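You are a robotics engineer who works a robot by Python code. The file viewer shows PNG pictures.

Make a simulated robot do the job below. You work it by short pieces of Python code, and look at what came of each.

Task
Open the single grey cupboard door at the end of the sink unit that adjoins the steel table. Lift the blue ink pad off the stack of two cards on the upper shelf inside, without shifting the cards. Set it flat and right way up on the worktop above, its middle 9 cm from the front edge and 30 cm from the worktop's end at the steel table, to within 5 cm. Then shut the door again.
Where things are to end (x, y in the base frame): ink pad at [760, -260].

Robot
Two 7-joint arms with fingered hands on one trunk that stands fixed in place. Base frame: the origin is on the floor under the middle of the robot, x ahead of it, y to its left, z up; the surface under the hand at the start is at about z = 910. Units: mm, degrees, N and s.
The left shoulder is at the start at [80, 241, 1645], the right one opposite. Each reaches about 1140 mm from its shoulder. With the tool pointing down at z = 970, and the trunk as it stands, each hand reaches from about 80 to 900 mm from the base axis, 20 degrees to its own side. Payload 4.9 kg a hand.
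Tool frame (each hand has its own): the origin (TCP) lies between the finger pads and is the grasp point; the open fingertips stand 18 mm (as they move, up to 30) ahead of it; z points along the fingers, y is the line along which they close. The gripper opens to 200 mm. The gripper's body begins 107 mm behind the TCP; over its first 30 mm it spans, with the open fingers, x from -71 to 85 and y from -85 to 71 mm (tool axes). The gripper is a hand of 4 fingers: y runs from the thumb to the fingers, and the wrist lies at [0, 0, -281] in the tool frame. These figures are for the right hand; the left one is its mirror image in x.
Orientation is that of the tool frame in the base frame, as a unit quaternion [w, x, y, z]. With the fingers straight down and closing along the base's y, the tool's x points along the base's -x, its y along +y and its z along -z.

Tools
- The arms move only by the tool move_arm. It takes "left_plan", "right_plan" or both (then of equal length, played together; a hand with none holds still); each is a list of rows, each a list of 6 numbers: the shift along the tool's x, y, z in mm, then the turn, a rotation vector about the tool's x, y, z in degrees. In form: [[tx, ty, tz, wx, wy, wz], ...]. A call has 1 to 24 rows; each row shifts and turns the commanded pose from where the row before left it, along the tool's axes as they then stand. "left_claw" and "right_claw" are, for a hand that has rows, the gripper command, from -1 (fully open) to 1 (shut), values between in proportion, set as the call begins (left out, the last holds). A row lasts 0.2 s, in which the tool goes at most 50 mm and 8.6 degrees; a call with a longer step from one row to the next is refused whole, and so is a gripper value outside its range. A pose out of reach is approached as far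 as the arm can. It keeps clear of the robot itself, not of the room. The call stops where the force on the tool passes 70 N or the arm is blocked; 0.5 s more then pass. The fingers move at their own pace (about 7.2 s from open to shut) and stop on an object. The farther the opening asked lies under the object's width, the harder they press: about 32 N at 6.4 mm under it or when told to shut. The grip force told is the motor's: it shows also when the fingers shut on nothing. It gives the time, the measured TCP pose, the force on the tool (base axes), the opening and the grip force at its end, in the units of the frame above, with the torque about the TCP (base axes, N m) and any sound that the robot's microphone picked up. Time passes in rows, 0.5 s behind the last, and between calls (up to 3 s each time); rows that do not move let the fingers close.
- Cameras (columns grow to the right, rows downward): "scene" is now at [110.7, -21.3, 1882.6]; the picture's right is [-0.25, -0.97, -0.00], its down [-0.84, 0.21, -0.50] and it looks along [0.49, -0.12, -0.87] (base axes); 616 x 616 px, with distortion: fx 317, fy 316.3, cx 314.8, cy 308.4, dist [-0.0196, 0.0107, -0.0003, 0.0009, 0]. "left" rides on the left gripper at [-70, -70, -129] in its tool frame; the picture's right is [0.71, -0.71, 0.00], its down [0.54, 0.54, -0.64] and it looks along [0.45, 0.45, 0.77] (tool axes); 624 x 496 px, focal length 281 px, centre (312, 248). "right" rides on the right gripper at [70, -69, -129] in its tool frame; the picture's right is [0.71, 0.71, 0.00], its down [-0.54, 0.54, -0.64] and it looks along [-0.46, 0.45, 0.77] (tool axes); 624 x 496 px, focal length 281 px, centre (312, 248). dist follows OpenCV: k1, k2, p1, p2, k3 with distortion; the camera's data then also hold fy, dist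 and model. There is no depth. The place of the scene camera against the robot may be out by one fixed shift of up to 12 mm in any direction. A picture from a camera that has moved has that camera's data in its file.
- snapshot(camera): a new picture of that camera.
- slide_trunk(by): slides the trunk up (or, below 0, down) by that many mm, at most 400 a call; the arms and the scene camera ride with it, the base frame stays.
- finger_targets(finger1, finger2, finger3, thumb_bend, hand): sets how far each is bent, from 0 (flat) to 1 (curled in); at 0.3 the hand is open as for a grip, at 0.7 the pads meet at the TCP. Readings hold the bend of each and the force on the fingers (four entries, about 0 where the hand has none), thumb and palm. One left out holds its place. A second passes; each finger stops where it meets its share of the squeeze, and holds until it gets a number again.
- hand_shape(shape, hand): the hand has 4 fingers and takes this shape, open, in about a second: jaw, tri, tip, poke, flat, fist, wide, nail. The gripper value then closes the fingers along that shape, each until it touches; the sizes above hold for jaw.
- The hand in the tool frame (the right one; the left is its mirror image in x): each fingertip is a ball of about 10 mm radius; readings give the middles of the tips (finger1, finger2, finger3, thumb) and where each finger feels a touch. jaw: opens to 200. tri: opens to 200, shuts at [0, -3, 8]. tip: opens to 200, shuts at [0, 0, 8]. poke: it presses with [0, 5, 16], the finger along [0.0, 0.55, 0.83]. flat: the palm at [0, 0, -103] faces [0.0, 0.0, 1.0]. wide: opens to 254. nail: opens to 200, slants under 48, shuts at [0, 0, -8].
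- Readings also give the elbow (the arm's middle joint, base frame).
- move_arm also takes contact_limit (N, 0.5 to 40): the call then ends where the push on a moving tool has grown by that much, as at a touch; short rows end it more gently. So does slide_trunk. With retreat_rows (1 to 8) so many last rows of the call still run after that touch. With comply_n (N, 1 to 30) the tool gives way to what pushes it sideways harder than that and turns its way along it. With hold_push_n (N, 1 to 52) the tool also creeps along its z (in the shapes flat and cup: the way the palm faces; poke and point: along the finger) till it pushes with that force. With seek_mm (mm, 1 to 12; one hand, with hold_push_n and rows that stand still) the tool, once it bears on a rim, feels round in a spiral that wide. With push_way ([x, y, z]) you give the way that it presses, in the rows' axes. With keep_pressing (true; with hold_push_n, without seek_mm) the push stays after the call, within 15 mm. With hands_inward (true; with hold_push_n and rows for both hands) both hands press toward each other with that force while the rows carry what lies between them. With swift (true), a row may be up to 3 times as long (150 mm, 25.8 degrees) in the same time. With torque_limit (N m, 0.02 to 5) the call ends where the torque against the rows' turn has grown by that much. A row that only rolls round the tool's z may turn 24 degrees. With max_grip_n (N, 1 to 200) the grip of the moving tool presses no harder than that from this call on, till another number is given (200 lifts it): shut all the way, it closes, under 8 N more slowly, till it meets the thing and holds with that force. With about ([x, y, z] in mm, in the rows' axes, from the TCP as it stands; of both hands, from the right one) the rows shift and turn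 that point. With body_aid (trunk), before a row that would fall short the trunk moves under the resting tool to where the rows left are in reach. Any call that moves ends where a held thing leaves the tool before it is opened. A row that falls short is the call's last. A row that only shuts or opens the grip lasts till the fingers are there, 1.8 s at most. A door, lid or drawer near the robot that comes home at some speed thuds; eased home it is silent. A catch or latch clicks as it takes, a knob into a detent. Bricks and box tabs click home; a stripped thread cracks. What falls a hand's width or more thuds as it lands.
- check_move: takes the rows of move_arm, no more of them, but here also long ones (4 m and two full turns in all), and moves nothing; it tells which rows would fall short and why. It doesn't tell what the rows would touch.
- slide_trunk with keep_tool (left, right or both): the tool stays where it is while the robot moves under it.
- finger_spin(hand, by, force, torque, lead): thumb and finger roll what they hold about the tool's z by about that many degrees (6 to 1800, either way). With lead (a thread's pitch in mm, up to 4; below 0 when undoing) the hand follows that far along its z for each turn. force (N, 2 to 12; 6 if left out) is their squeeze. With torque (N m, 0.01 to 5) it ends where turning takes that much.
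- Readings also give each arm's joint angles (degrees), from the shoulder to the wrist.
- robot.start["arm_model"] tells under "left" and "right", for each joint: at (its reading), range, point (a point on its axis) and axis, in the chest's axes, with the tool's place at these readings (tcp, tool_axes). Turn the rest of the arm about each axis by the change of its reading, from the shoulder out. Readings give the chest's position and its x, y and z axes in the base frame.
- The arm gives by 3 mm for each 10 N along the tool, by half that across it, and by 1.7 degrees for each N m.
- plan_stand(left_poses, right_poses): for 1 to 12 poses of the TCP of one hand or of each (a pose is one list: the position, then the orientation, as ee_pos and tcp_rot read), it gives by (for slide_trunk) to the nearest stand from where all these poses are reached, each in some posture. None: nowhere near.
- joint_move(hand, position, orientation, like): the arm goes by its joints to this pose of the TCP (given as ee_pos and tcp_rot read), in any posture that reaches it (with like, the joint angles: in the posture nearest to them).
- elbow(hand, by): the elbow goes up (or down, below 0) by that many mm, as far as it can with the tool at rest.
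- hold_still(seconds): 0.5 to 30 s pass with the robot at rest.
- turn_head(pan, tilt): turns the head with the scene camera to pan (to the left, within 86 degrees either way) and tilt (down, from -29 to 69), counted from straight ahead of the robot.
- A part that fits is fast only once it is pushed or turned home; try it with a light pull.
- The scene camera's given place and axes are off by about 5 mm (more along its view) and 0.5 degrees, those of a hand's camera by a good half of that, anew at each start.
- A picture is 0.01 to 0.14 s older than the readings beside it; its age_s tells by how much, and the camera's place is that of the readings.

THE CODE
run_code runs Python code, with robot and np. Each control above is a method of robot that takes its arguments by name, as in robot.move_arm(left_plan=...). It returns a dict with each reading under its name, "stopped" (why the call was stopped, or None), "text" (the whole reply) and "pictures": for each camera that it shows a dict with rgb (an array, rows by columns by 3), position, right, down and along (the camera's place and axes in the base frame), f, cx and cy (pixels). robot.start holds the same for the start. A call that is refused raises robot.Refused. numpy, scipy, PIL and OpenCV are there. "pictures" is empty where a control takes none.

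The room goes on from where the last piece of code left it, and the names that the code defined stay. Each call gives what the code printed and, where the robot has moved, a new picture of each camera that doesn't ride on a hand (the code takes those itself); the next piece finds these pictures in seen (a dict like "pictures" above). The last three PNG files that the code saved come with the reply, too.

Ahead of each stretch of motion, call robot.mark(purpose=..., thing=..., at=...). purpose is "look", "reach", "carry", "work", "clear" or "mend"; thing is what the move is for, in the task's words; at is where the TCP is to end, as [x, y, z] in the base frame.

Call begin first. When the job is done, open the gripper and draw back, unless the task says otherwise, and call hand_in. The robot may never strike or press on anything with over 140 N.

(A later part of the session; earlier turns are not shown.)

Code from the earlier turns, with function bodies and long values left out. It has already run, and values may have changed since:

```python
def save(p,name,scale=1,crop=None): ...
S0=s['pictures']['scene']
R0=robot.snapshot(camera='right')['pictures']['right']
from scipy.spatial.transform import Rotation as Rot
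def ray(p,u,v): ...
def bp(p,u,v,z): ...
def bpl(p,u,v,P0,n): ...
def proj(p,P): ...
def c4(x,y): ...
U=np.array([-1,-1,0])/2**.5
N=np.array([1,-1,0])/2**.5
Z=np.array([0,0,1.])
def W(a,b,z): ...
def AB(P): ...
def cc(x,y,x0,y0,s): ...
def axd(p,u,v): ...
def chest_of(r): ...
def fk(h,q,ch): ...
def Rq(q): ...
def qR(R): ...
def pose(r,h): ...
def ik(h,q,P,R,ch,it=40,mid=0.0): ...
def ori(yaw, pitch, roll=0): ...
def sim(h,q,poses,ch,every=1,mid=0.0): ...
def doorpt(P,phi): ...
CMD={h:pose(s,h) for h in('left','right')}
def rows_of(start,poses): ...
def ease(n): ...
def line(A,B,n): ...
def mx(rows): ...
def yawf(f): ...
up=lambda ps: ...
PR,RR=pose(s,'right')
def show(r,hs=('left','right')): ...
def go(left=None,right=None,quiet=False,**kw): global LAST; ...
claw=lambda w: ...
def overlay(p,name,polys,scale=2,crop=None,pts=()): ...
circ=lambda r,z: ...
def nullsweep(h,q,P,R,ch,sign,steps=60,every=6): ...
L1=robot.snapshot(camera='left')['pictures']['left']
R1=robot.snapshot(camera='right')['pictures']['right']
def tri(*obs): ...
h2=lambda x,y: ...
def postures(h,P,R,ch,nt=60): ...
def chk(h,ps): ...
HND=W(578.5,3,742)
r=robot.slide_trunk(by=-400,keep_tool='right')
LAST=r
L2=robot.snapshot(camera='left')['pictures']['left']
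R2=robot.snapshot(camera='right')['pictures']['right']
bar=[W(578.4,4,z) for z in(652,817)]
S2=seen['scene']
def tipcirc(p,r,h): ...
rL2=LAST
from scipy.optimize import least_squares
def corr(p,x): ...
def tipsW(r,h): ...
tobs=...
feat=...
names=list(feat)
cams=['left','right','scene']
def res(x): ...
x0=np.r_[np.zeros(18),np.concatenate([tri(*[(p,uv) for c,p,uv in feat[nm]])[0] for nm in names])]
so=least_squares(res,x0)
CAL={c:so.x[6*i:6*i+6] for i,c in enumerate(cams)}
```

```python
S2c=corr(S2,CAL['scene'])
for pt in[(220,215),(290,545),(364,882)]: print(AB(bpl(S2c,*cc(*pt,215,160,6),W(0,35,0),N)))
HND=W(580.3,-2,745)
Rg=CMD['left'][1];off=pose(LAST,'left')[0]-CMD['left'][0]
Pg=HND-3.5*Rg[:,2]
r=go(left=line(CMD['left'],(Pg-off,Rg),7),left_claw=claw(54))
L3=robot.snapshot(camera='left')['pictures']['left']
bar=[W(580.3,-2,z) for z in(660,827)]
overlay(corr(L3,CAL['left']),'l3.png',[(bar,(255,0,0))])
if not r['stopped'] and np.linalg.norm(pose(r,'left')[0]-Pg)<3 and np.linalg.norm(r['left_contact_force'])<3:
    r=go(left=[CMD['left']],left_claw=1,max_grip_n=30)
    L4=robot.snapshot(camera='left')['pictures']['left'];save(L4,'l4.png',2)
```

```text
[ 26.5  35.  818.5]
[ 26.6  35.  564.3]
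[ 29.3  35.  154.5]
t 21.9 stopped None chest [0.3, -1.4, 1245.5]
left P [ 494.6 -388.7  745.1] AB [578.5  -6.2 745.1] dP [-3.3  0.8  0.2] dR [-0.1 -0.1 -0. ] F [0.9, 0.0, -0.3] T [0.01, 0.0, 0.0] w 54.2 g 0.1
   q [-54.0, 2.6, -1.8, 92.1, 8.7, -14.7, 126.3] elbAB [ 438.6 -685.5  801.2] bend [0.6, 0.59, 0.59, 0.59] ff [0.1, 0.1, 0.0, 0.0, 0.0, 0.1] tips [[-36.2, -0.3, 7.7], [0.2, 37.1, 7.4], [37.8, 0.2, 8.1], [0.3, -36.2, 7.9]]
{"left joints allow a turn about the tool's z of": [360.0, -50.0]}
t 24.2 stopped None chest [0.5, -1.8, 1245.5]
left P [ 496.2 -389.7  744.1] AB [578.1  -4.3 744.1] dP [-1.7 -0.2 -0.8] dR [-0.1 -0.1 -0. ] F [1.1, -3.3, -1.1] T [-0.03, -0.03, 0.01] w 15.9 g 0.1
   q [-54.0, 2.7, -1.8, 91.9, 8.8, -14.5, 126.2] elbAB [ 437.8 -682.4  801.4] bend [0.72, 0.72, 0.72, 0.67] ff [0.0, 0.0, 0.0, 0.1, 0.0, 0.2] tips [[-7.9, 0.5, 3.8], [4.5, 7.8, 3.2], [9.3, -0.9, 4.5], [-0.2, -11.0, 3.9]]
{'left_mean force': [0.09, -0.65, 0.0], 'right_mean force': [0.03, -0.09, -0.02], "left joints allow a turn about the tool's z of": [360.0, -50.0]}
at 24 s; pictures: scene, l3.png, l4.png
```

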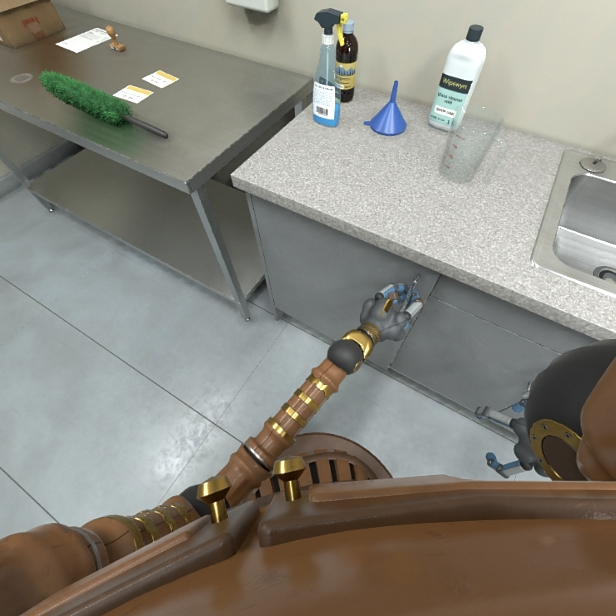

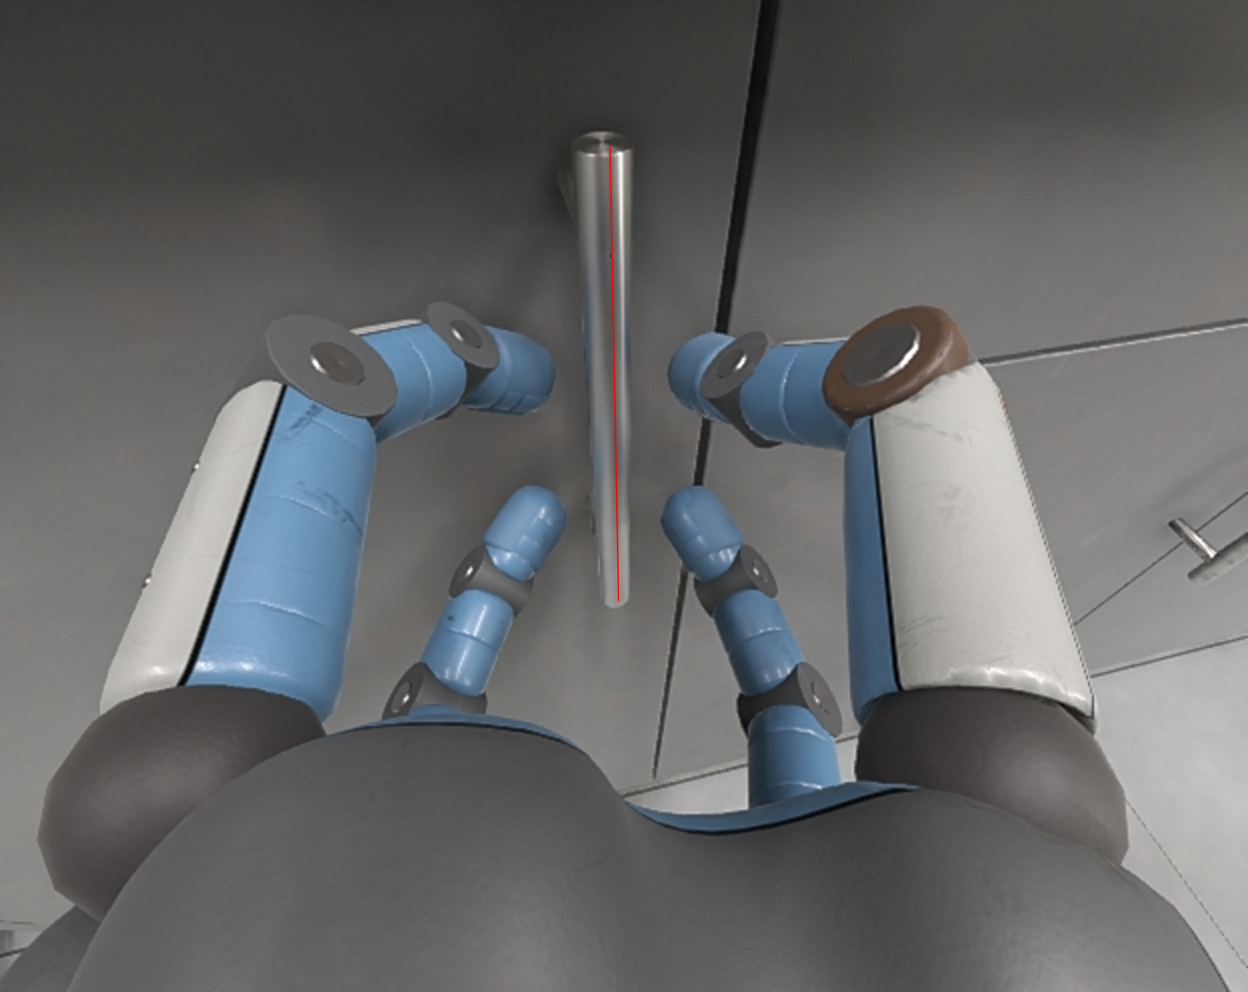

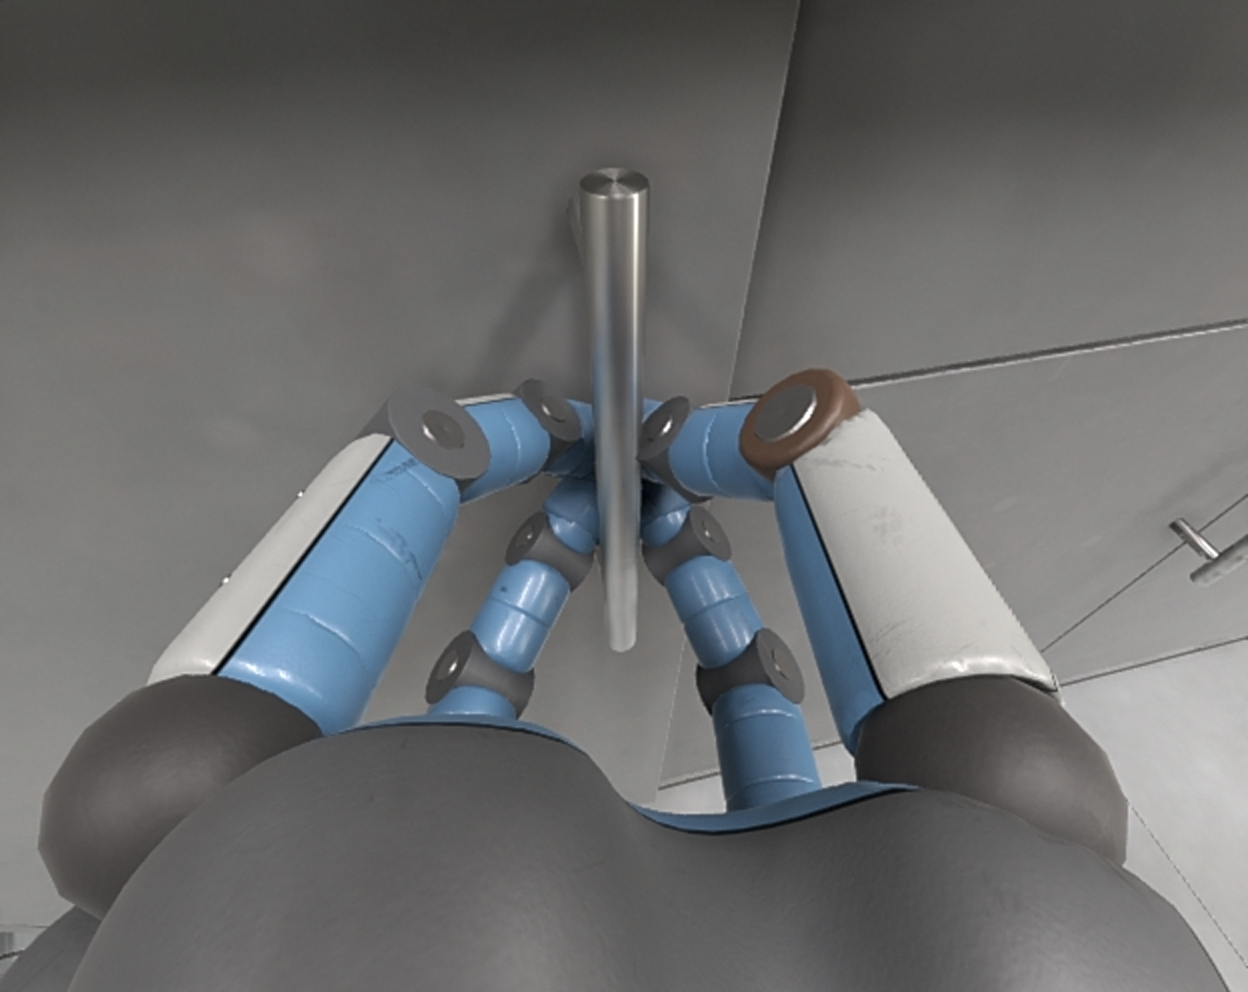

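```python
L3c=corr(L3,CAL['left']);L4c=corr(L4,CAL['left'])
for p,t,b in[(L3c,(602,143),(615,601)),(L4c,(614,182),(622,644))]:
    print(AB(bp(p,*h2(*t),827.5)),AB(bp(p,*h2(*b),660.5)))
B=bp(L4c,*h2(622,644),660.5);B[2]=748
Pm,Rm=pose(LAST,'left');bt=Rm.T@(B-Pm);print('bar in tool',bt)
HND=W(579,-2,748);HINGE=W(29,38,0)
phi0=np.degrees((AB(HND)[1]-AB(B)[1])/550);print(phi0)
Pc,Rc=CMD['left']
offL=doorpt(HND,phi0)-Rc@bt-Pc;print('off',offL)
def yawf(f): return float(np.interp(f,[0,phi0,15,45,78],[-58,-58,-71,-90,-108]))
def lpose(f):
    R=ori(yawf(f),10,-45);return (doorpt(HND,f)-R@bt-offL,R)
arc=[lpose(phi0+(52-phi0)*t) for t in ease(18)]
t=chk('left',arc+[lpose(f) for f in(58,64,70,75,78)]);print(mx(rows_of(CMD['left'],arc)),t)
if chk('left',arc).startswith('every'):
    robot.mark(purpose='work',thing='grey cupboard door (pull open)',at=[float(x) for x in lpose(75)[0]])
    r=go(left=arc)
    L5=robot.snapshot(camera='left')['pictures']['left'];save(L5,'l5.png',2)
    S5=robot.snapshot(camera='scene')['pictures']['scene'];save(S5,'s5.png',5,(230,180,450,400))
```

```text
[578.9  -2.2 827.5] [579.   -2.1 660.5]
[579.3 -18.3 827.5] [579.5 -19.7 660.5]
bar in tool [  2.5  -4.4 -15.1]
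1.8438610830766702
off [-0.2  1.2 -0.8]
(np.float64(30.050976800189705), np.float64(3.0975549230161525)) every row is in reach
t 26.1 stopped stopped in row 7 (left hand): the held thing left the tool; the commanded pose is now the measured one chest [-0.9, -1.0, 1245.1]
left P [ 407.7 -248.5  745. ] AB [ 540.8 -166.7  745. ] dP [  30.3 -307.7    0.1] dR [ 0.1 -0.2 20.1] F [-0.4, -0.3, -0.1] T [0.01, -0.03, -0.01] w 2.7 g 0.0
   q [-55.0, -15.8, 10.0, 109.9, 65.5, -31.6, 70.7] elbAB [ 403.5 -824.4  804. ] bend [0.69, 0.68, 0.69, 0.68] ff [0.0, 0.0, 0.0, 0.0, 0.1, 0.0] tips [[-8.5, -0.9, 10.0], [1.0, 12.1, 10.3], [10.7, -1.8, 8.6], [0.3, -16.1, 8.0]]
{"left joints allow a turn about the tool's z of": [270.0, -100.0], 'stopped in row 7 (left hand)': 'the held thing left the tool; the commanded pose is now the measured one'}
at 26 s; pictures: scene, l5.png, s5.png
```

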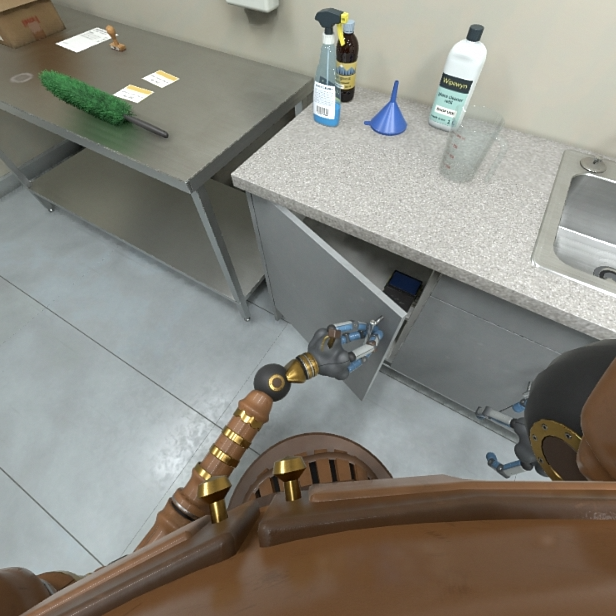

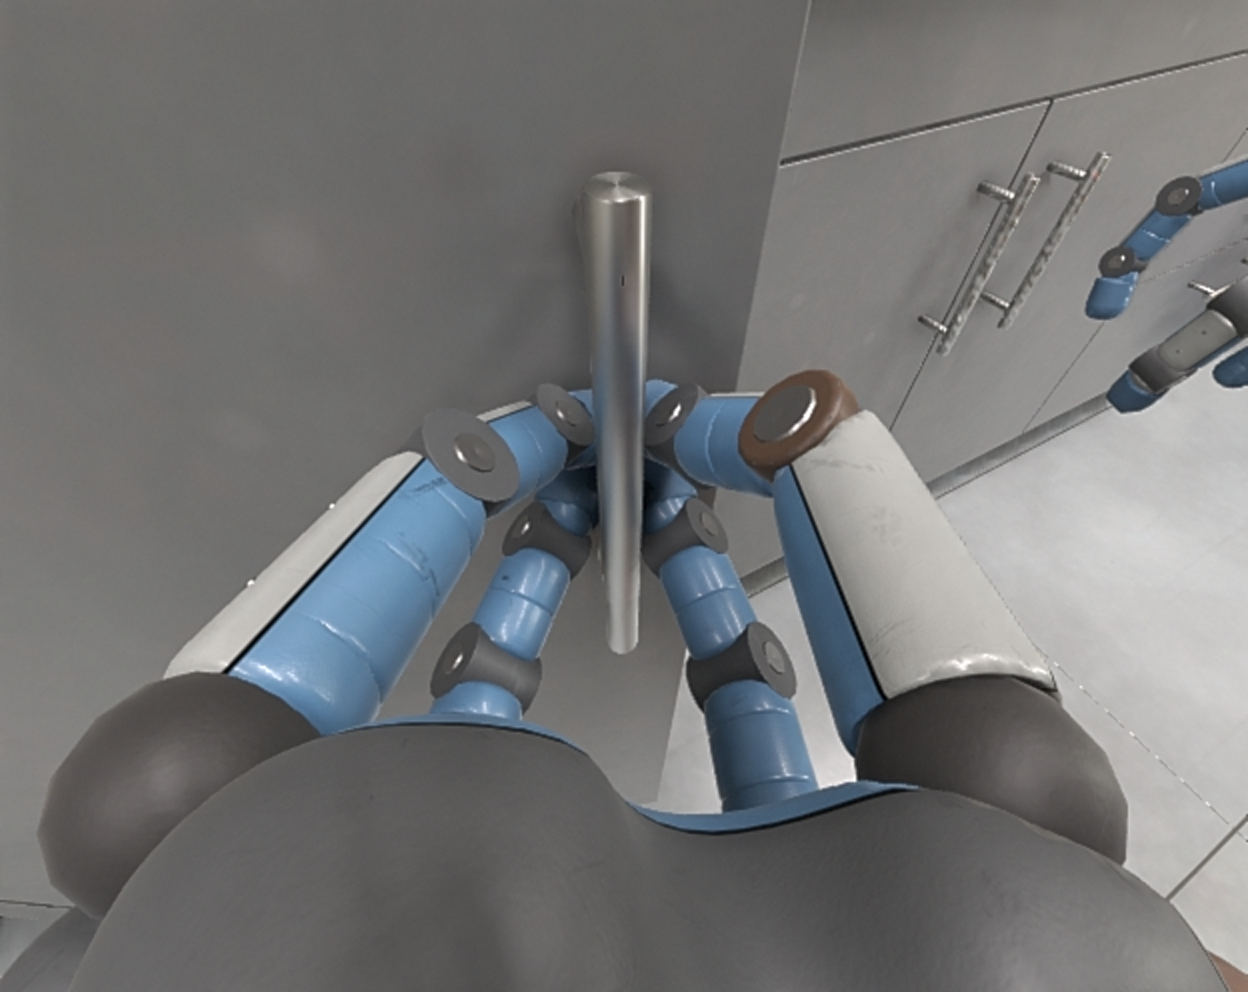

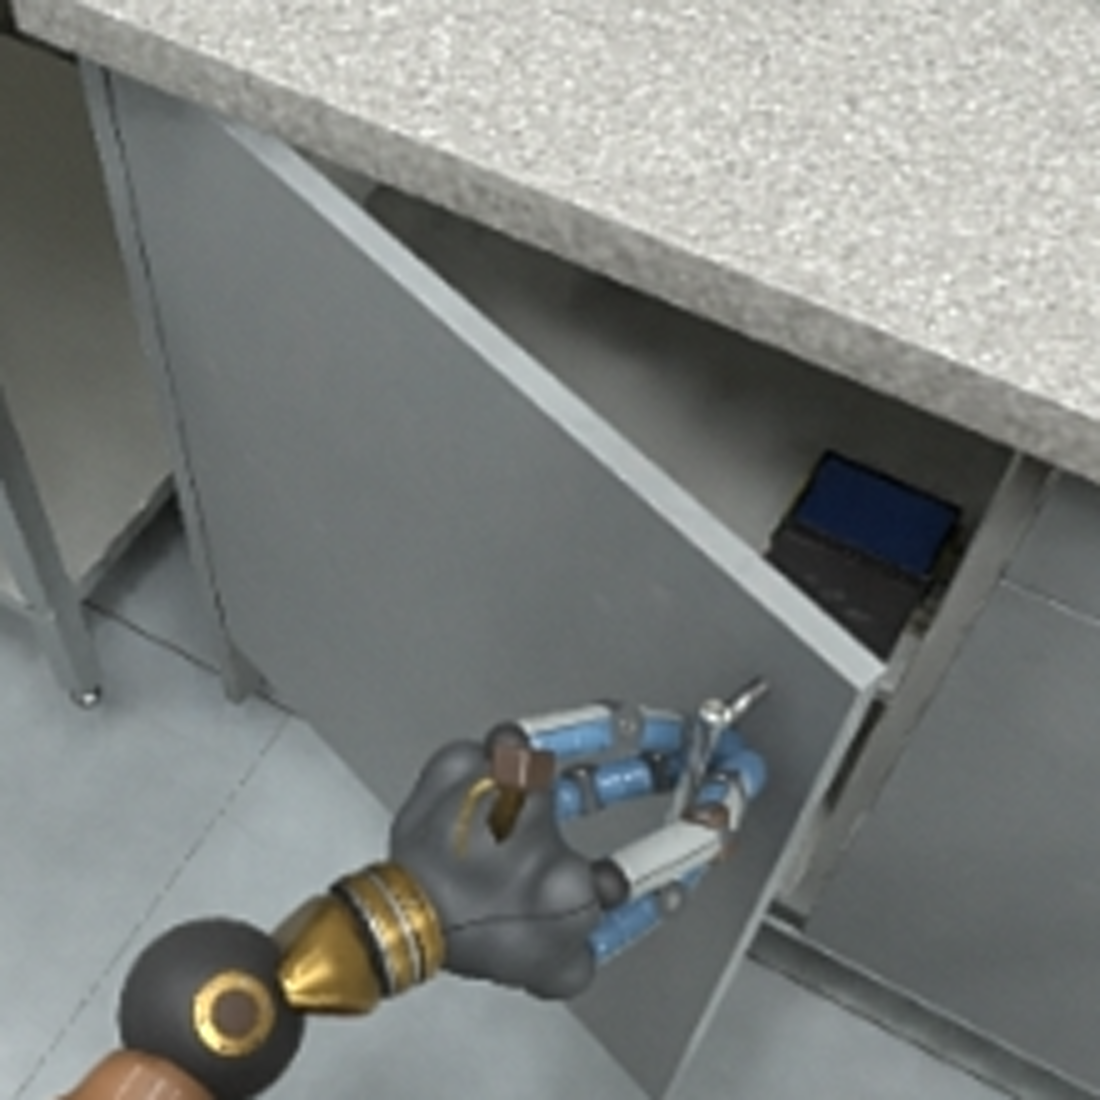

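```python
CMD['left']=pose(LAST,'left');Pm,Rm=CMD['left']
B=bp(corr(L5,CAL['left']),*h2(623,647),660.5)
def phiof(B):
    v=AB(B)-AB(HINGE);v0=AB(HND)-AB(HINGE)
    return np.degrees(np.arctan2(-v[1],v[0])-np.arctan2(-v0[1],v0[0])),np.hypot(*v[:2])-np.hypot(*v0[:2])
f1,dr=phiof(B);print(f1,dr)
offL=doorpt(HND,f1)-Rm@bt-Pm;print(offL)
arc=[lpose(f1+(70-f1)*t) for t in ease(18)]
print(mx(rows_of(CMD['left'],arc)),chk('left',arc))
r=go(left=arc)
L6=robot.snapshot(camera='left')['pictures']['left'];save(L6,'l6.png',1)
S6=robot.snapshot(camera='scene')['pictures']['scene'];save(S6,'s6.png',5,(230,180,450,400))
```

```text
19.24952831496665 1.6428094163215974
[ 2.7  1.5 -0.9]
(np.float64(30.390362129019923), np.float64(2.0088728375325893)) every row is in reach
t 30.2 stopped None chest [0.1, 1.0, 1246.0]
left P [432.3 224.7 744.8] AB [ 188.8 -483.9  744.8] dP [ 0.9  4.3 -0.2] dR [-0.4 -0.2 -0.2] F [-6.6, 4.3, 0.3] T [-0.02, -0.19, 0.05] w 0.0 g 30.1
   q [-83.3, -35.4, 77.5, 90.5, 113.8, -98.6, 36.3] elbAB [ 239.9 -915.9  873.4] bend [0.7, 0.69, 0.7, 0.7] ff [0.0, 0.0, 0.0, 0.0, 6.5, 0.0] tips [[-6.7, -0.7, 9.7], [2.2, 10.5, 8.5], [8.8, -1.0, 6.7], [-0.1, -11.4, 8.2]]
{'left_touch': [None, None, None, [-5.0, -18.9, -18.2]], "left joints allow a turn about the tool's z of": [210.0, -160.0]}
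at 30 s; pictures: scene, l6.png, s6.png
```

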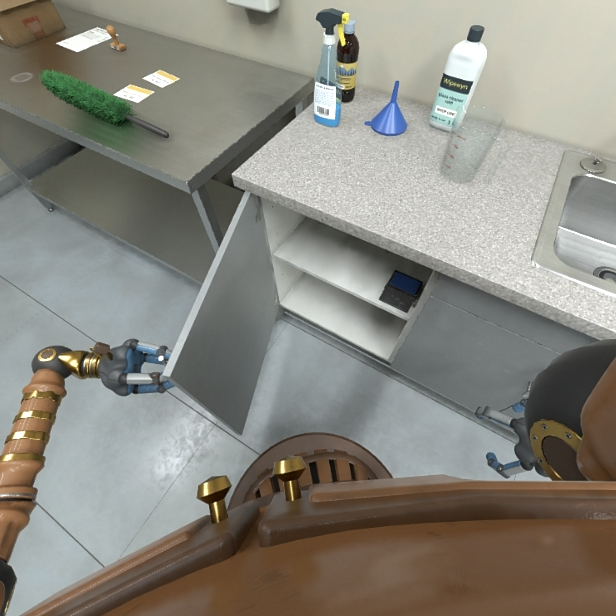

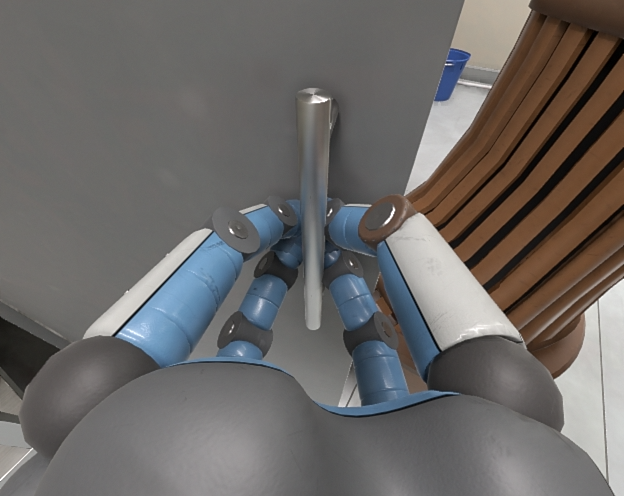

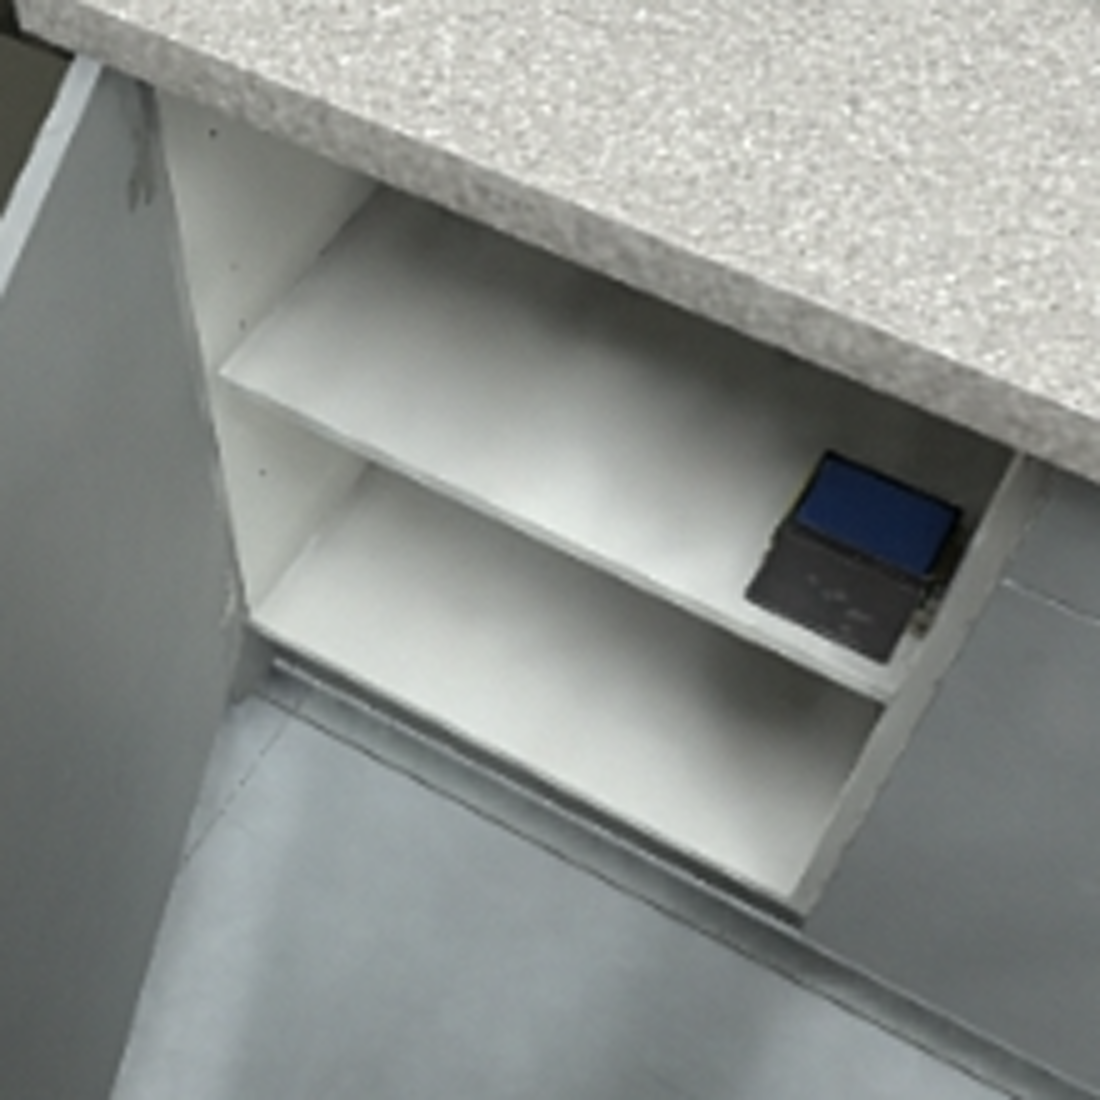

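```python
def snap(c,n=1):
    ps=[robot.snapshot(camera=c)['pictures'][c] for i in range(n)]
    p=corr(ps[-1],CAL[c]);p['rgb']=np.mean([np.asarray(x['rgb'],float) for x in ps],0);p['raw']=ps[-1];return p
def gam(p,g=.5): q=dict(p);q['rgb']=255*(np.asarray(p['rgb'],float)/255)**g;return q
S6=snap('scene',4)
save(gam(S6,.55),'s6.png',16,(370,260,440,330))
c5=lambda x,y:cc(x,y,230,180,5)
for b in(55,65,75): print(b,AB(bpl(S6,*c5(220,371),W(0,b,0),N)),AB(bpl(S6,*c5(888,693),W(0,b,0),N)),AB(bpl(S6,*c5(246,617),W(0,b,0),N)),AB(bpl(S6,*c5(787,900),W(0,b,0),N)),AB(bpl(S6,*c5(1020,455),W(0,b,0),N)))
R3=snap('right');save(R3,'r3.png',2)
```

```text
55 [ 57.2  55.  541.9] [602.6  55.  538.2] [ 37.7  55.  166. ] [608.7  55.  165.5] [605.8  55.  804.2]
65 [ 48.2  65.  526.4] [602.8  65.  522.6] [ 28.4  65.  144.3] [608.9  65.  143.8] [606.   65.  793.1]
75 [ 39.3  75.  510.9] [602.9  75.  507.1] [ 19.2  75.  122.6] [609.2  75.  122. ] [606.1  75.  782. ]
at 30 s; pictures: s6.png, r3.png
```

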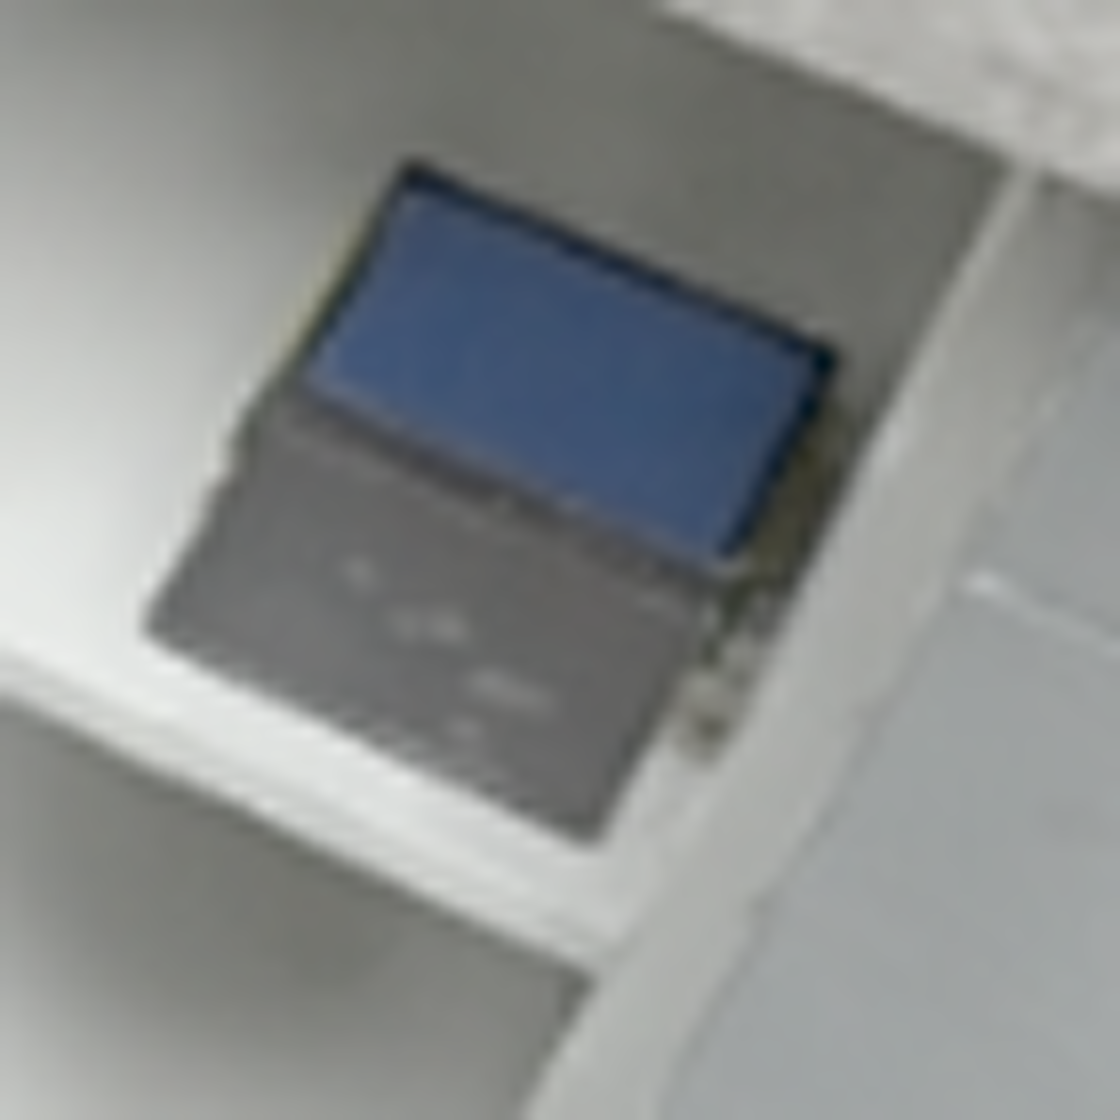

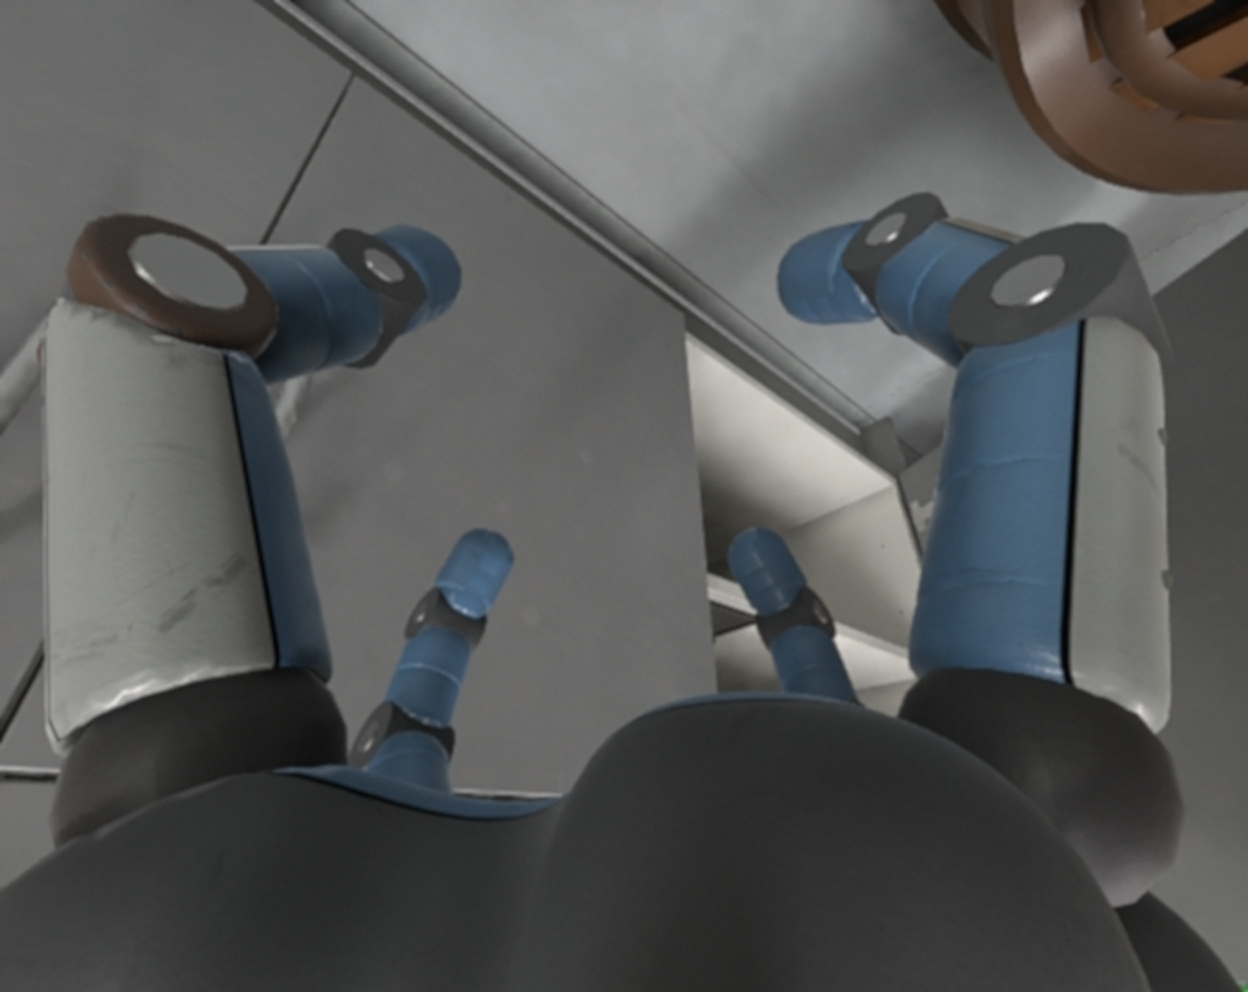

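```python
c16=lambda x,y:cc(x,y,370,260,16)
# shelf edge from two views
o,d=ray(R3,*h2(712,590));o2,d2=ray(S6,*c5(220,371));_,d3=ray(S6,*c5(888,693));nn=np.cross(d2,d3)
print('edge',AB(bpl(R3,*h2(712,590),o2,nn)),AB(bpl(R3,*h2(905,655),o2,nn)))
for z in(530,545):
    print(z)
    for nm,pt in[('back left',(408,155)),('back right',(840,352)),('hinge left',(270,412)),('hinge right',(718,606)),('lid left',(140,630)),('lid right',(598,850)),('card l back',(365,205)),('card l front',(215,455)),('card r back',(855,400)),('card r front',(712,765)),('blue bl',(412,188)),('blue fl',(300,382)),('blue br',(812,368)),('blue fr',(712,565))]:
        print(nm,AB(bp(S6,*c16(*pt),z)))
save(gam(R3,.6),'r3.png',12,(340,270,410,340))
```

```text
edge [588.1  67.6 518.7] [135.9  81.3 500.4]
530
back left [483.3 233.1 530. ]
back right [590.9 231.4 530. ]
hinge left [485.6 149.3 530. ]
hinge right [592.5 152.1 530. ]
lid left [484.9  80.9 530. ]
lid right [593.5  80.2 530. ]
card l back [480.6 214.5 530. ]
card l front [479.8 132.2 530. ]
card r back [598.7 220.5 530. ]
card r front [606.7 112.8 530. ]
blue bl [488.  224.6 530. ]
blue fl [488.1 160.5 530. ]
blue br [587.  223.9 530. ]
blue fr [587.3 161.7 530. ]
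545
back left [485.1 220.7 545. ]
back right [591. 219. 545.]
hinge left [487.3 138.3 545. ]
hinge right [592.6 141.  545. ]
lid left [486.7  70.9 545. ]
lid right [593.5  70.2 545. ]
card l back [482.4 202.4 545. ]
card l front [481.6 121.4 545. ]
card r back [598.6 208.3 545. ]
card r front [606.5 102.3 545. ]
blue bl [489.7 212.4 545. ]
blue fl [489.8 149.2 545. ]
blue br [587.1 211.6 545. ]
blue fr [587.5 150.4 545. ]
at 30 s; pictures: r3.png
```

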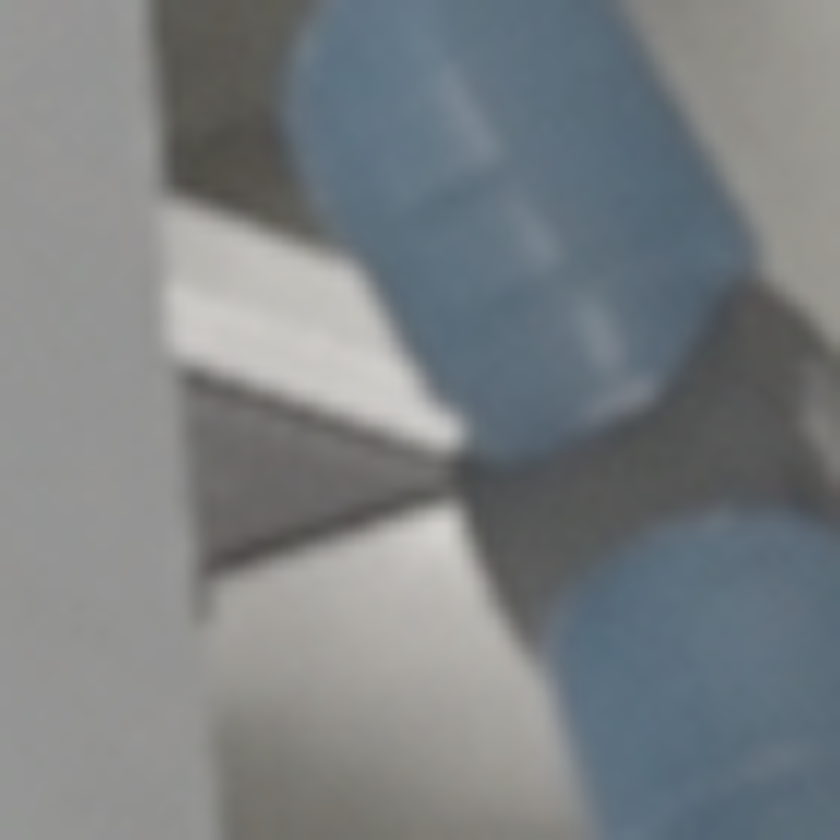

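```python
Pm,Rm=pose(LAST,'right')
for nm,pt in[('PIP',(1028,280)),('DIP',(885,228))]:
    print(nm,Rm.T@(bpl(R3,*h2(*pt),Pm-10*Rm[:,1],Rm[:,1])-Pm))
R0c=corr(R0,CAL['right'])
for nm,pt in[('PIP',(1064,268)),('DIP',(1010,138))]:
    print(nm,RR.T@(bpl(R0c,*h2(*pt),PR-10*RR[:,1],RR[:,1])-PR))
dn=Rot.from_euler('z',-70,degrees=True).apply(N)
print('door top',AB(bpl(S6,162.5,374.5,HINGE,dn)))
BOX={'top':((0,0,866),(2000,600,906)),'rail':((20,53,846),(630,600,866)),'rwall':((607,53,150),(2000,600,866)),'rdoor':((629,35,150),(2000,60,866)),'shelf':((45,66,502),(610,600,521)),'lwall':((10,35,0),(46,600,866)),'handles':((1000,-10,520),(1150,35,700))}
def dbox(p,bx):
    lo,hi=np.array(bx[0]),np.array(bx[1]);d=np.maximum(lo-p,p-hi);return np.linalg.norm(np.maximum(d,0),axis=-1)+np.minimum(d.max(-1),0)
def handsph(rt):
    S=[]
    for d in([1,0],[0,1],[-1,0],[0,-1]):
        for r_,z_,rad in[(rt,8,10),(np.interp(rt,[10,69,110],[27,79,109]),-12,12),(np.interp(rt,[10,69,110],[55,82,97]),-45,14),(68,-80,13),(50,-112,24)]:
            S.append([d[0]*r_,d[1]*r_,z_,rad])
    S+=[[70,-69,-129,22],[0,0,-150,55],[0,0,-210,38]];return np.array(S,float)
def clear(P,R,pts,rt=72,extra=None):
    S=handsph(rt);G={'hand':(P+S[:,:3]@R.T,S[:,3])}
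    if pts is not None:
        G['wrist']=(pts[5][None],np.array([45.]));t=np.linspace(0,1,12)[:,None]
        G['fore']=(pts[3]+(pts[5]-pts[3])*t,np.r_[60,np.full(11,42.)]);G['upper']=(pts[1]+(pts[3]-pts[1])*t,np.full(12,62.))
    if extra is not None: G['pad']=(P+extra@R.T,np.zeros(len(extra)))
    out={}
    for g,(c,rad) in G.items():
        ab=np.array([AB(x) for x in c]);ds={k:(dbox(ab,b)-rad).min() for k,b in BOX.items()}
        ds['door']=(dbox(np.array([AB(doorpt(x,-70)) for x in c]),((29,35,150),(627,54,862)))-rad).min()
        if g in('fore','upper'): ds['col']=(np.linalg.norm(c[:,:2]-[-220,0],axis=1)-190-rad).min()
        k=min(ds,key=ds.get);out[g]=(k,int(ds[k]))
    return out
def graspose(pin,yaw,th,h=46,roll=45):
    R0_=ori(yaw,th,0);return pin-R0_@np.array([h,0,8.]),ori(yaw,th,roll)
chn=chest_of(LAST)
for dz in(80,140,200):
  ch=(chn[0]-dz*Z,chn[1])
  ql=LAST['left_joint angles']
  for d in np.linspace(0,dz,6): ql,e,pts=ik('left',ql,*fk('left',LAST['left_joint angles'],chn)[:2],(chn[0]-d*Z,chn[1]))
  print('dz',dz,'left',ql.round(0),e)
  for th,yaw in[(35,-135),(35,-125),(45,-135),(45,-125)]:
    G=graspose(W(538,196,535),yaw,th)
    start=(CMD['right'][0]-dz*Z,CMD['right'][1]);pre=(W(450,-90,640),ori(-55,40,45));pre2=(G[0]-70*U+30*Z,G[1])
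    q=sim('right',LAST['right_joint angles'],line(start,pre,14)+line(pre,pre2,12)+[G],ch,0)
    q,e,pts=ik('right',q,*G,ch);print(th,yaw,q.round(0),'%.3f'%e,AB(pts[3]).round(0),AB(pts[5]).round(0),clear(*G,pts))
```

```text
PIP [ 88.1 -10.  -56. ]
DIP [ 82.8 -10.  -17.1]
PIP [ 91.7 -10.  -56.7]
DIP [104.7 -10.  -18.4]
door top [ 234.2 -525.8  874. ]
dz 80 left [-82. -38.  80. 101. 118. -98.  46.] 1.6360479104562978e-10
35 -135 [ 107.  -47.  -90.   69. -104.  -84.   58.] 1.433 [ 462. -526.  860.] [ 169. -260.  736.] {'hand': ('shelf', 0), 'wrist': ('door', -31), 'fore': ('door', -28), 'upper': ('col', 113)}
35 -125 [ 107.  -45.  -90.   72. -103.  -78.   52.] 1.327 [ 469. -522.  853.] [ 185. -243.  736.] {'hand': ('rwall', -4), 'wrist': ('door', -10), 'fore': ('door', -7), 'upper': ('col', 113)}
45 -135 [107. -46. -90.  77. -93. -82.  49.] 1.393 [ 464. -525.  859.] [ 195. -222.  770.] {'hand': ('rwall', -9), 'wrist': ('door', 5), 'fore': ('door', 8), 'upper': ('col', 113)}
45 -125 [107. -45. -90.  79. -91. -77.  43.] 1.307 [ 470. -522.  851.] [ 210. -209.  770.] {'hand': ('rwall', -17), 'wrist': ('door', 24), 'fore': ('door', 27), 'upper': ('col', 113)}
dz 140 left [-83. -40.  84. 107. 121. -96.  53.] 3.7282257237725704e-10
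35 -135 [  -1.   46.   29.   40.  -70. -108.   68.] 0.000 [ 531. -155.  826.] [328. 196. 738.] {'hand': ('shelf', 0), 'wrist': ('rail', 62), 'fore': ('rail', 27), 'upper': ('top', 97)}
35 -125 [   0.   38.   16.   52.  -62. -108.   59.] 0.000 [ 559. -184.  782.] [331. 160. 738.] {'hand': ('rwall', -4), 'wrist': ('rail', 62), 'fore': ('rail', 51), 'upper': ('col', 125)}
45 -135 [  -3.   42.   31.   55.  -63. -108.   61.] 0.000 [ 542. -179.  797.] [366. 196. 772.] {'hand': ('rwall', -9), 'wrist': ('rail', 29), 'fore': ('rail', 23), 'upper': ('col', 125)}
45 -125 [   1.   35.   17.   62.  -54. -108.   54.] 0.000 [ 577. -193.  765.] [369. 166. 772.] {'hand': ('rwall', -17), 'wrist': ('rail', 29), 'fore': ('rail', 32), 'upper': ('col', 125)}
dz 200 left [-85. -42.  88. 112. 125. -95.  59.] 7.162156029888814e-10
35 -135 [  -9.   48.   45.   51.  -85. -107.   58.] 0.000 [ 498. -180.  774.] [328. 196. 738.] {'hand': ('shelf', 0), 'wrist': ('rail', 62), 'fore': ('rail', 52), 'upper': ('col', 125)}
35 -125 [  -9.   40.   32.   61.  -76. -107.   49.] 0.000 [ 526. -206.  730.] [331. 160. 738.] {'hand': ('rwall', -4), 'wrist': ('rail', 62), 'fore': ('rail', 65), 'upper': ('col', 125)}
45 -135 [ -12.   46.   47.   62.  -77. -106.   52.] 0.000 [ 501. -196.  759.] [366. 196. 772.] {'hand': ('rwall', -9), 'wrist': ('rail', 29), 'fore': ('rail', 32), 'upper': ('col', 125)}
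45 -125 [ -10.   39.   36.   69.  -68. -106.   44.] 0.000 [ 531. -212.  723.] [369. 166. 772.] {'hand': ('rwall', -17), 'wrist': ('rail', 29), 'fore': ('rail', 32), 'upper': ('col', 125)}
at 30 s; pictures: none, as the robot has not moved
```

```python
from scipy.interpolate import PchipInterpolator
def handsph(rt):
    S=[]
    for d in([1,0],[0,1],[-1,0],[0,-1]):
        for r_,z_,rad in[(rt,8,10),(np.interp(rt,[10,69,110],[30,83,105]),-16,12),(np.interp(rt,[10,69,110],[60,88,92]),-55,14),(70,-85,13),(50,-112,24)]:
            S.append([d[0]*r_,d[1]*r_,z_,rad])
    S+=[[70,-69,-129,22],[0,0,-150,55],[0,0,-210,38]];return np.array(S,float)
def spline(wps,n):
    # waypoints: a,b,z,yaw,pitch,roll
    w=np.array(wps,float);d=np.diff(w,axis=0)
    L=np.r_[0,np.cumsum(np.hypot(np.linalg.norm(d[:,:3],axis=1),4*np.linalg.norm(d[:,3:],axis=1)))]
    f=PchipInterpolator(L,w);tt=np.linspace(0,L[-1],400);dd=np.diff(f(tt),axis=0)
    LL=np.r_[0,np.cumsum(np.hypot(np.linalg.norm(dd[:,:3],axis=1),4*np.linalg.norm(dd[:,3:],axis=1)))]
    return [(W(*x[:3]),ori(*x[3:])) for x in f(np.interp(ease(n)*LL[-1],LL,tt))]
def simc(q,ps,ch,every=2,rt=70,extra=None):
    for i,(P,R) in enumerate(ps):
        q,e,pts=ik('right',q,P,R,ch)
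        if i%every==0 or i==len(ps)-1: print(i,q.round(0),'%.2f'%e,'tcp',AB(P).round(0),'elb',AB(pts[3]).round(0),clear(P,R,pts,rt,extra))
    return q
wA=[(930,-190,650,-5,72,45),(640,-125,640,-15,52,45),(490,-55,635,-42,40,45),(465,55,630,-72,35,45)]
pA=spline(wA,20);print(mx(rows_of(CMD['right'],pA)),chk('right',pA))
q=simc(LAST['right_joint angles'],pA,chn)
for d in np.linspace(0,180,7): q,e,pts=ik('right',q,*pA[-1],(chn[0]-d*Z,chn[1]))
ch2=(chn[0]-180*Z,chn[1])
G=graspose(W(538,196,535),-135,35);print(AB(G[0]))
g=AB(G[0])
pB=spline([wA[-1],(465,150,612,-105,35,45),(g[0]-70,g[1],g[2]+28,-135,35,45)],12)
q=simc(q,pB+[G],ch2)
```

```text
(np.float64(36.88833920961534), np.float64(7.237632605132293)) every row is in reach
0 [ -1. -61.  43. 133.  46. -65. -72.] 0.00 tcp [ 918. -188.  650.] elb [1060. -654. 1005.] {'hand': ('handles', 110), 'wrist': ('top', 212), 'fore': ('col', 33), 'upper': ('col', 10)}
2 [  4. -57.  37. 136.  39. -65. -70.] 0.00 tcp [ 857. -179.  647.] elb [1022. -662.  972.] {'hand': ('rdoor', 127), 'wrist': ('top', 218), 'fore': ('col', -3), 'upper': ('col', -13)}
4 [  8. -52.  27. 137.  31. -62. -66.] 0.00 tcp [ 785. -165.  645.] elb [ 986. -662.  943.] {'hand': ('rdoor', 116), 'wrist': ('top', 223), 'fore': ('col', -33), 'upper': ('col', -36)}
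6 [ 12. -48.  16. 137.  20. -59. -60.] 0.00 tcp [ 715. -147.  643.] elb [ 944. -659.  916.] {'hand': ('rdoor', 102), 'wrist': ('top', 227), 'fore': ('col', -64), 'upper': ('col', -66)}
8 [ 18. -43.   5. 135.   8. -54. -53.] 0.00 tcp [ 646. -127.  640.] elb [ 898. -654.  891.] {'hand': ('rdoor', 87), 'wrist': ('top', 229), 'fore': ('col', -90), 'upper': ('col', -92)}
10 [ 27. -39. -10. 130.  -8. -50. -42.] 0.00 tcp [ 580. -106.  638.] elb [ 841. -649.  873.] {'hand': ('rdoor', 74), 'wrist': ('top', 234), 'fore': ('col', -109), 'upper': ('col', -111)}
12 [ 40. -36. -27. 124. -29. -46. -26.] 0.00 tcp [523. -82. 637.] elb [ 769. -644.  863.] {'hand': ('rdoor', 81), 'wrist': ('top', 238), 'fore': ('col', -102), 'upper': ('col', -104)}
14 [ 57. -34. -45. 114. -53. -46.  -5.] 0.00 tcp [486. -47. 635.] elb [ 693. -622.  858.] {'hand': ('rwall', 84), 'wrist': ('top', 224), 'fore': ('col', -48), 'upper': ('col', -50)}
16 [ 75. -29. -62. 103. -69. -53.  14.] 0.00 tcp [470.   2. 632.] elb [ 639. -565.  846.] {'hand': ('rwall', 73), 'wrist': ('top', 181), 'fore': ('col', 29), 'upper': ('col', 27)}
18 [ 94. -26. -80.  92. -76. -62.  25.] 0.00 tcp [465.  46. 630.] elb [ 599. -504.  842.] {'hand': ('shelf', 57), 'wrist': ('top', 133), 'fore': ('col', 101), 'upper': ('col', 96)}
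19 [ 98. -26. -84.  90. -78. -63.  27.] 0.00 tcp [465.  55. 630.] elb [ 588. -493.  845.] {'hand': ('shelf', 54), 'wrist': ('top', 122), 'fore': ('col', 117), 'upper': ('col', 106)}
[557.8 196.  577.3]
0 [104. -35. -93. 109. -78. -71.   7.] 0.00 tcp [465.  62. 629.] elb [ 529. -505.  700.] {'hand': ('shelf', 52), 'wrist': ('top', 114), 'fore': ('top', 117), 'upper': ('col', 111)}
2 [107. -46. -90. 100. -92. -64.  14.] 0.27 tcp [465.  93. 622.] elb [ 464. -525.  758.] {'hand': ('shelf', 46), 'wrist': ('door', 119), 'fore': ('door', 122), 'upper': ('col', 113)}
4 [ 107.  -52.  -90.   91. -103.  -67.   26.] 0.64 tcp [465. 127. 616.] elb [ 437. -540.  795.] {'hand': ('shelf', 39), 'wrist': ('door', 39), 'fore': ('door', 42), 'upper': ('col', 112)}
6 [ 107.  -56.  -90.   83. -111.  -73.   37.] 0.95 tcp [465. 156. 611.] elb [ 421. -548.  818.] {'hand': ('shelf', 34), 'wrist': ('door', -23), 'fore': ('door', -20), 'upper': ('col', 111)}
8 [ 107.  -58.  -91.   78. -113.  -81.   45.] 1.21 tcp [474. 179. 608.] elb [ 416. -551.  828.] {'hand': ('shelf', 31), 'wrist': ('door', -46), 'fore': ('door', -44), 'upper': ('door', 108)}
10 [ 107.  -58.  -91.   75. -114.  -87.   51.] 1.39 tcp [485. 194. 606.] elb [ 414. -552.  832.] {'hand': ('shelf', 29), 'wrist': ('door', -27), 'fore': ('door', -46), 'upper': ('door', 106)}
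12 [ 107.  -54.  -90.   80. -110.  -85.   49.] 1.37 tcp [558. 196. 577.] elb [ 431. -543.  803.] {'hand': ('shelf', 1), 'wrist': ('door', -27), 'fore': ('door', -24), 'upper': ('col', 111)}
at 30 s; pictures: scene
```

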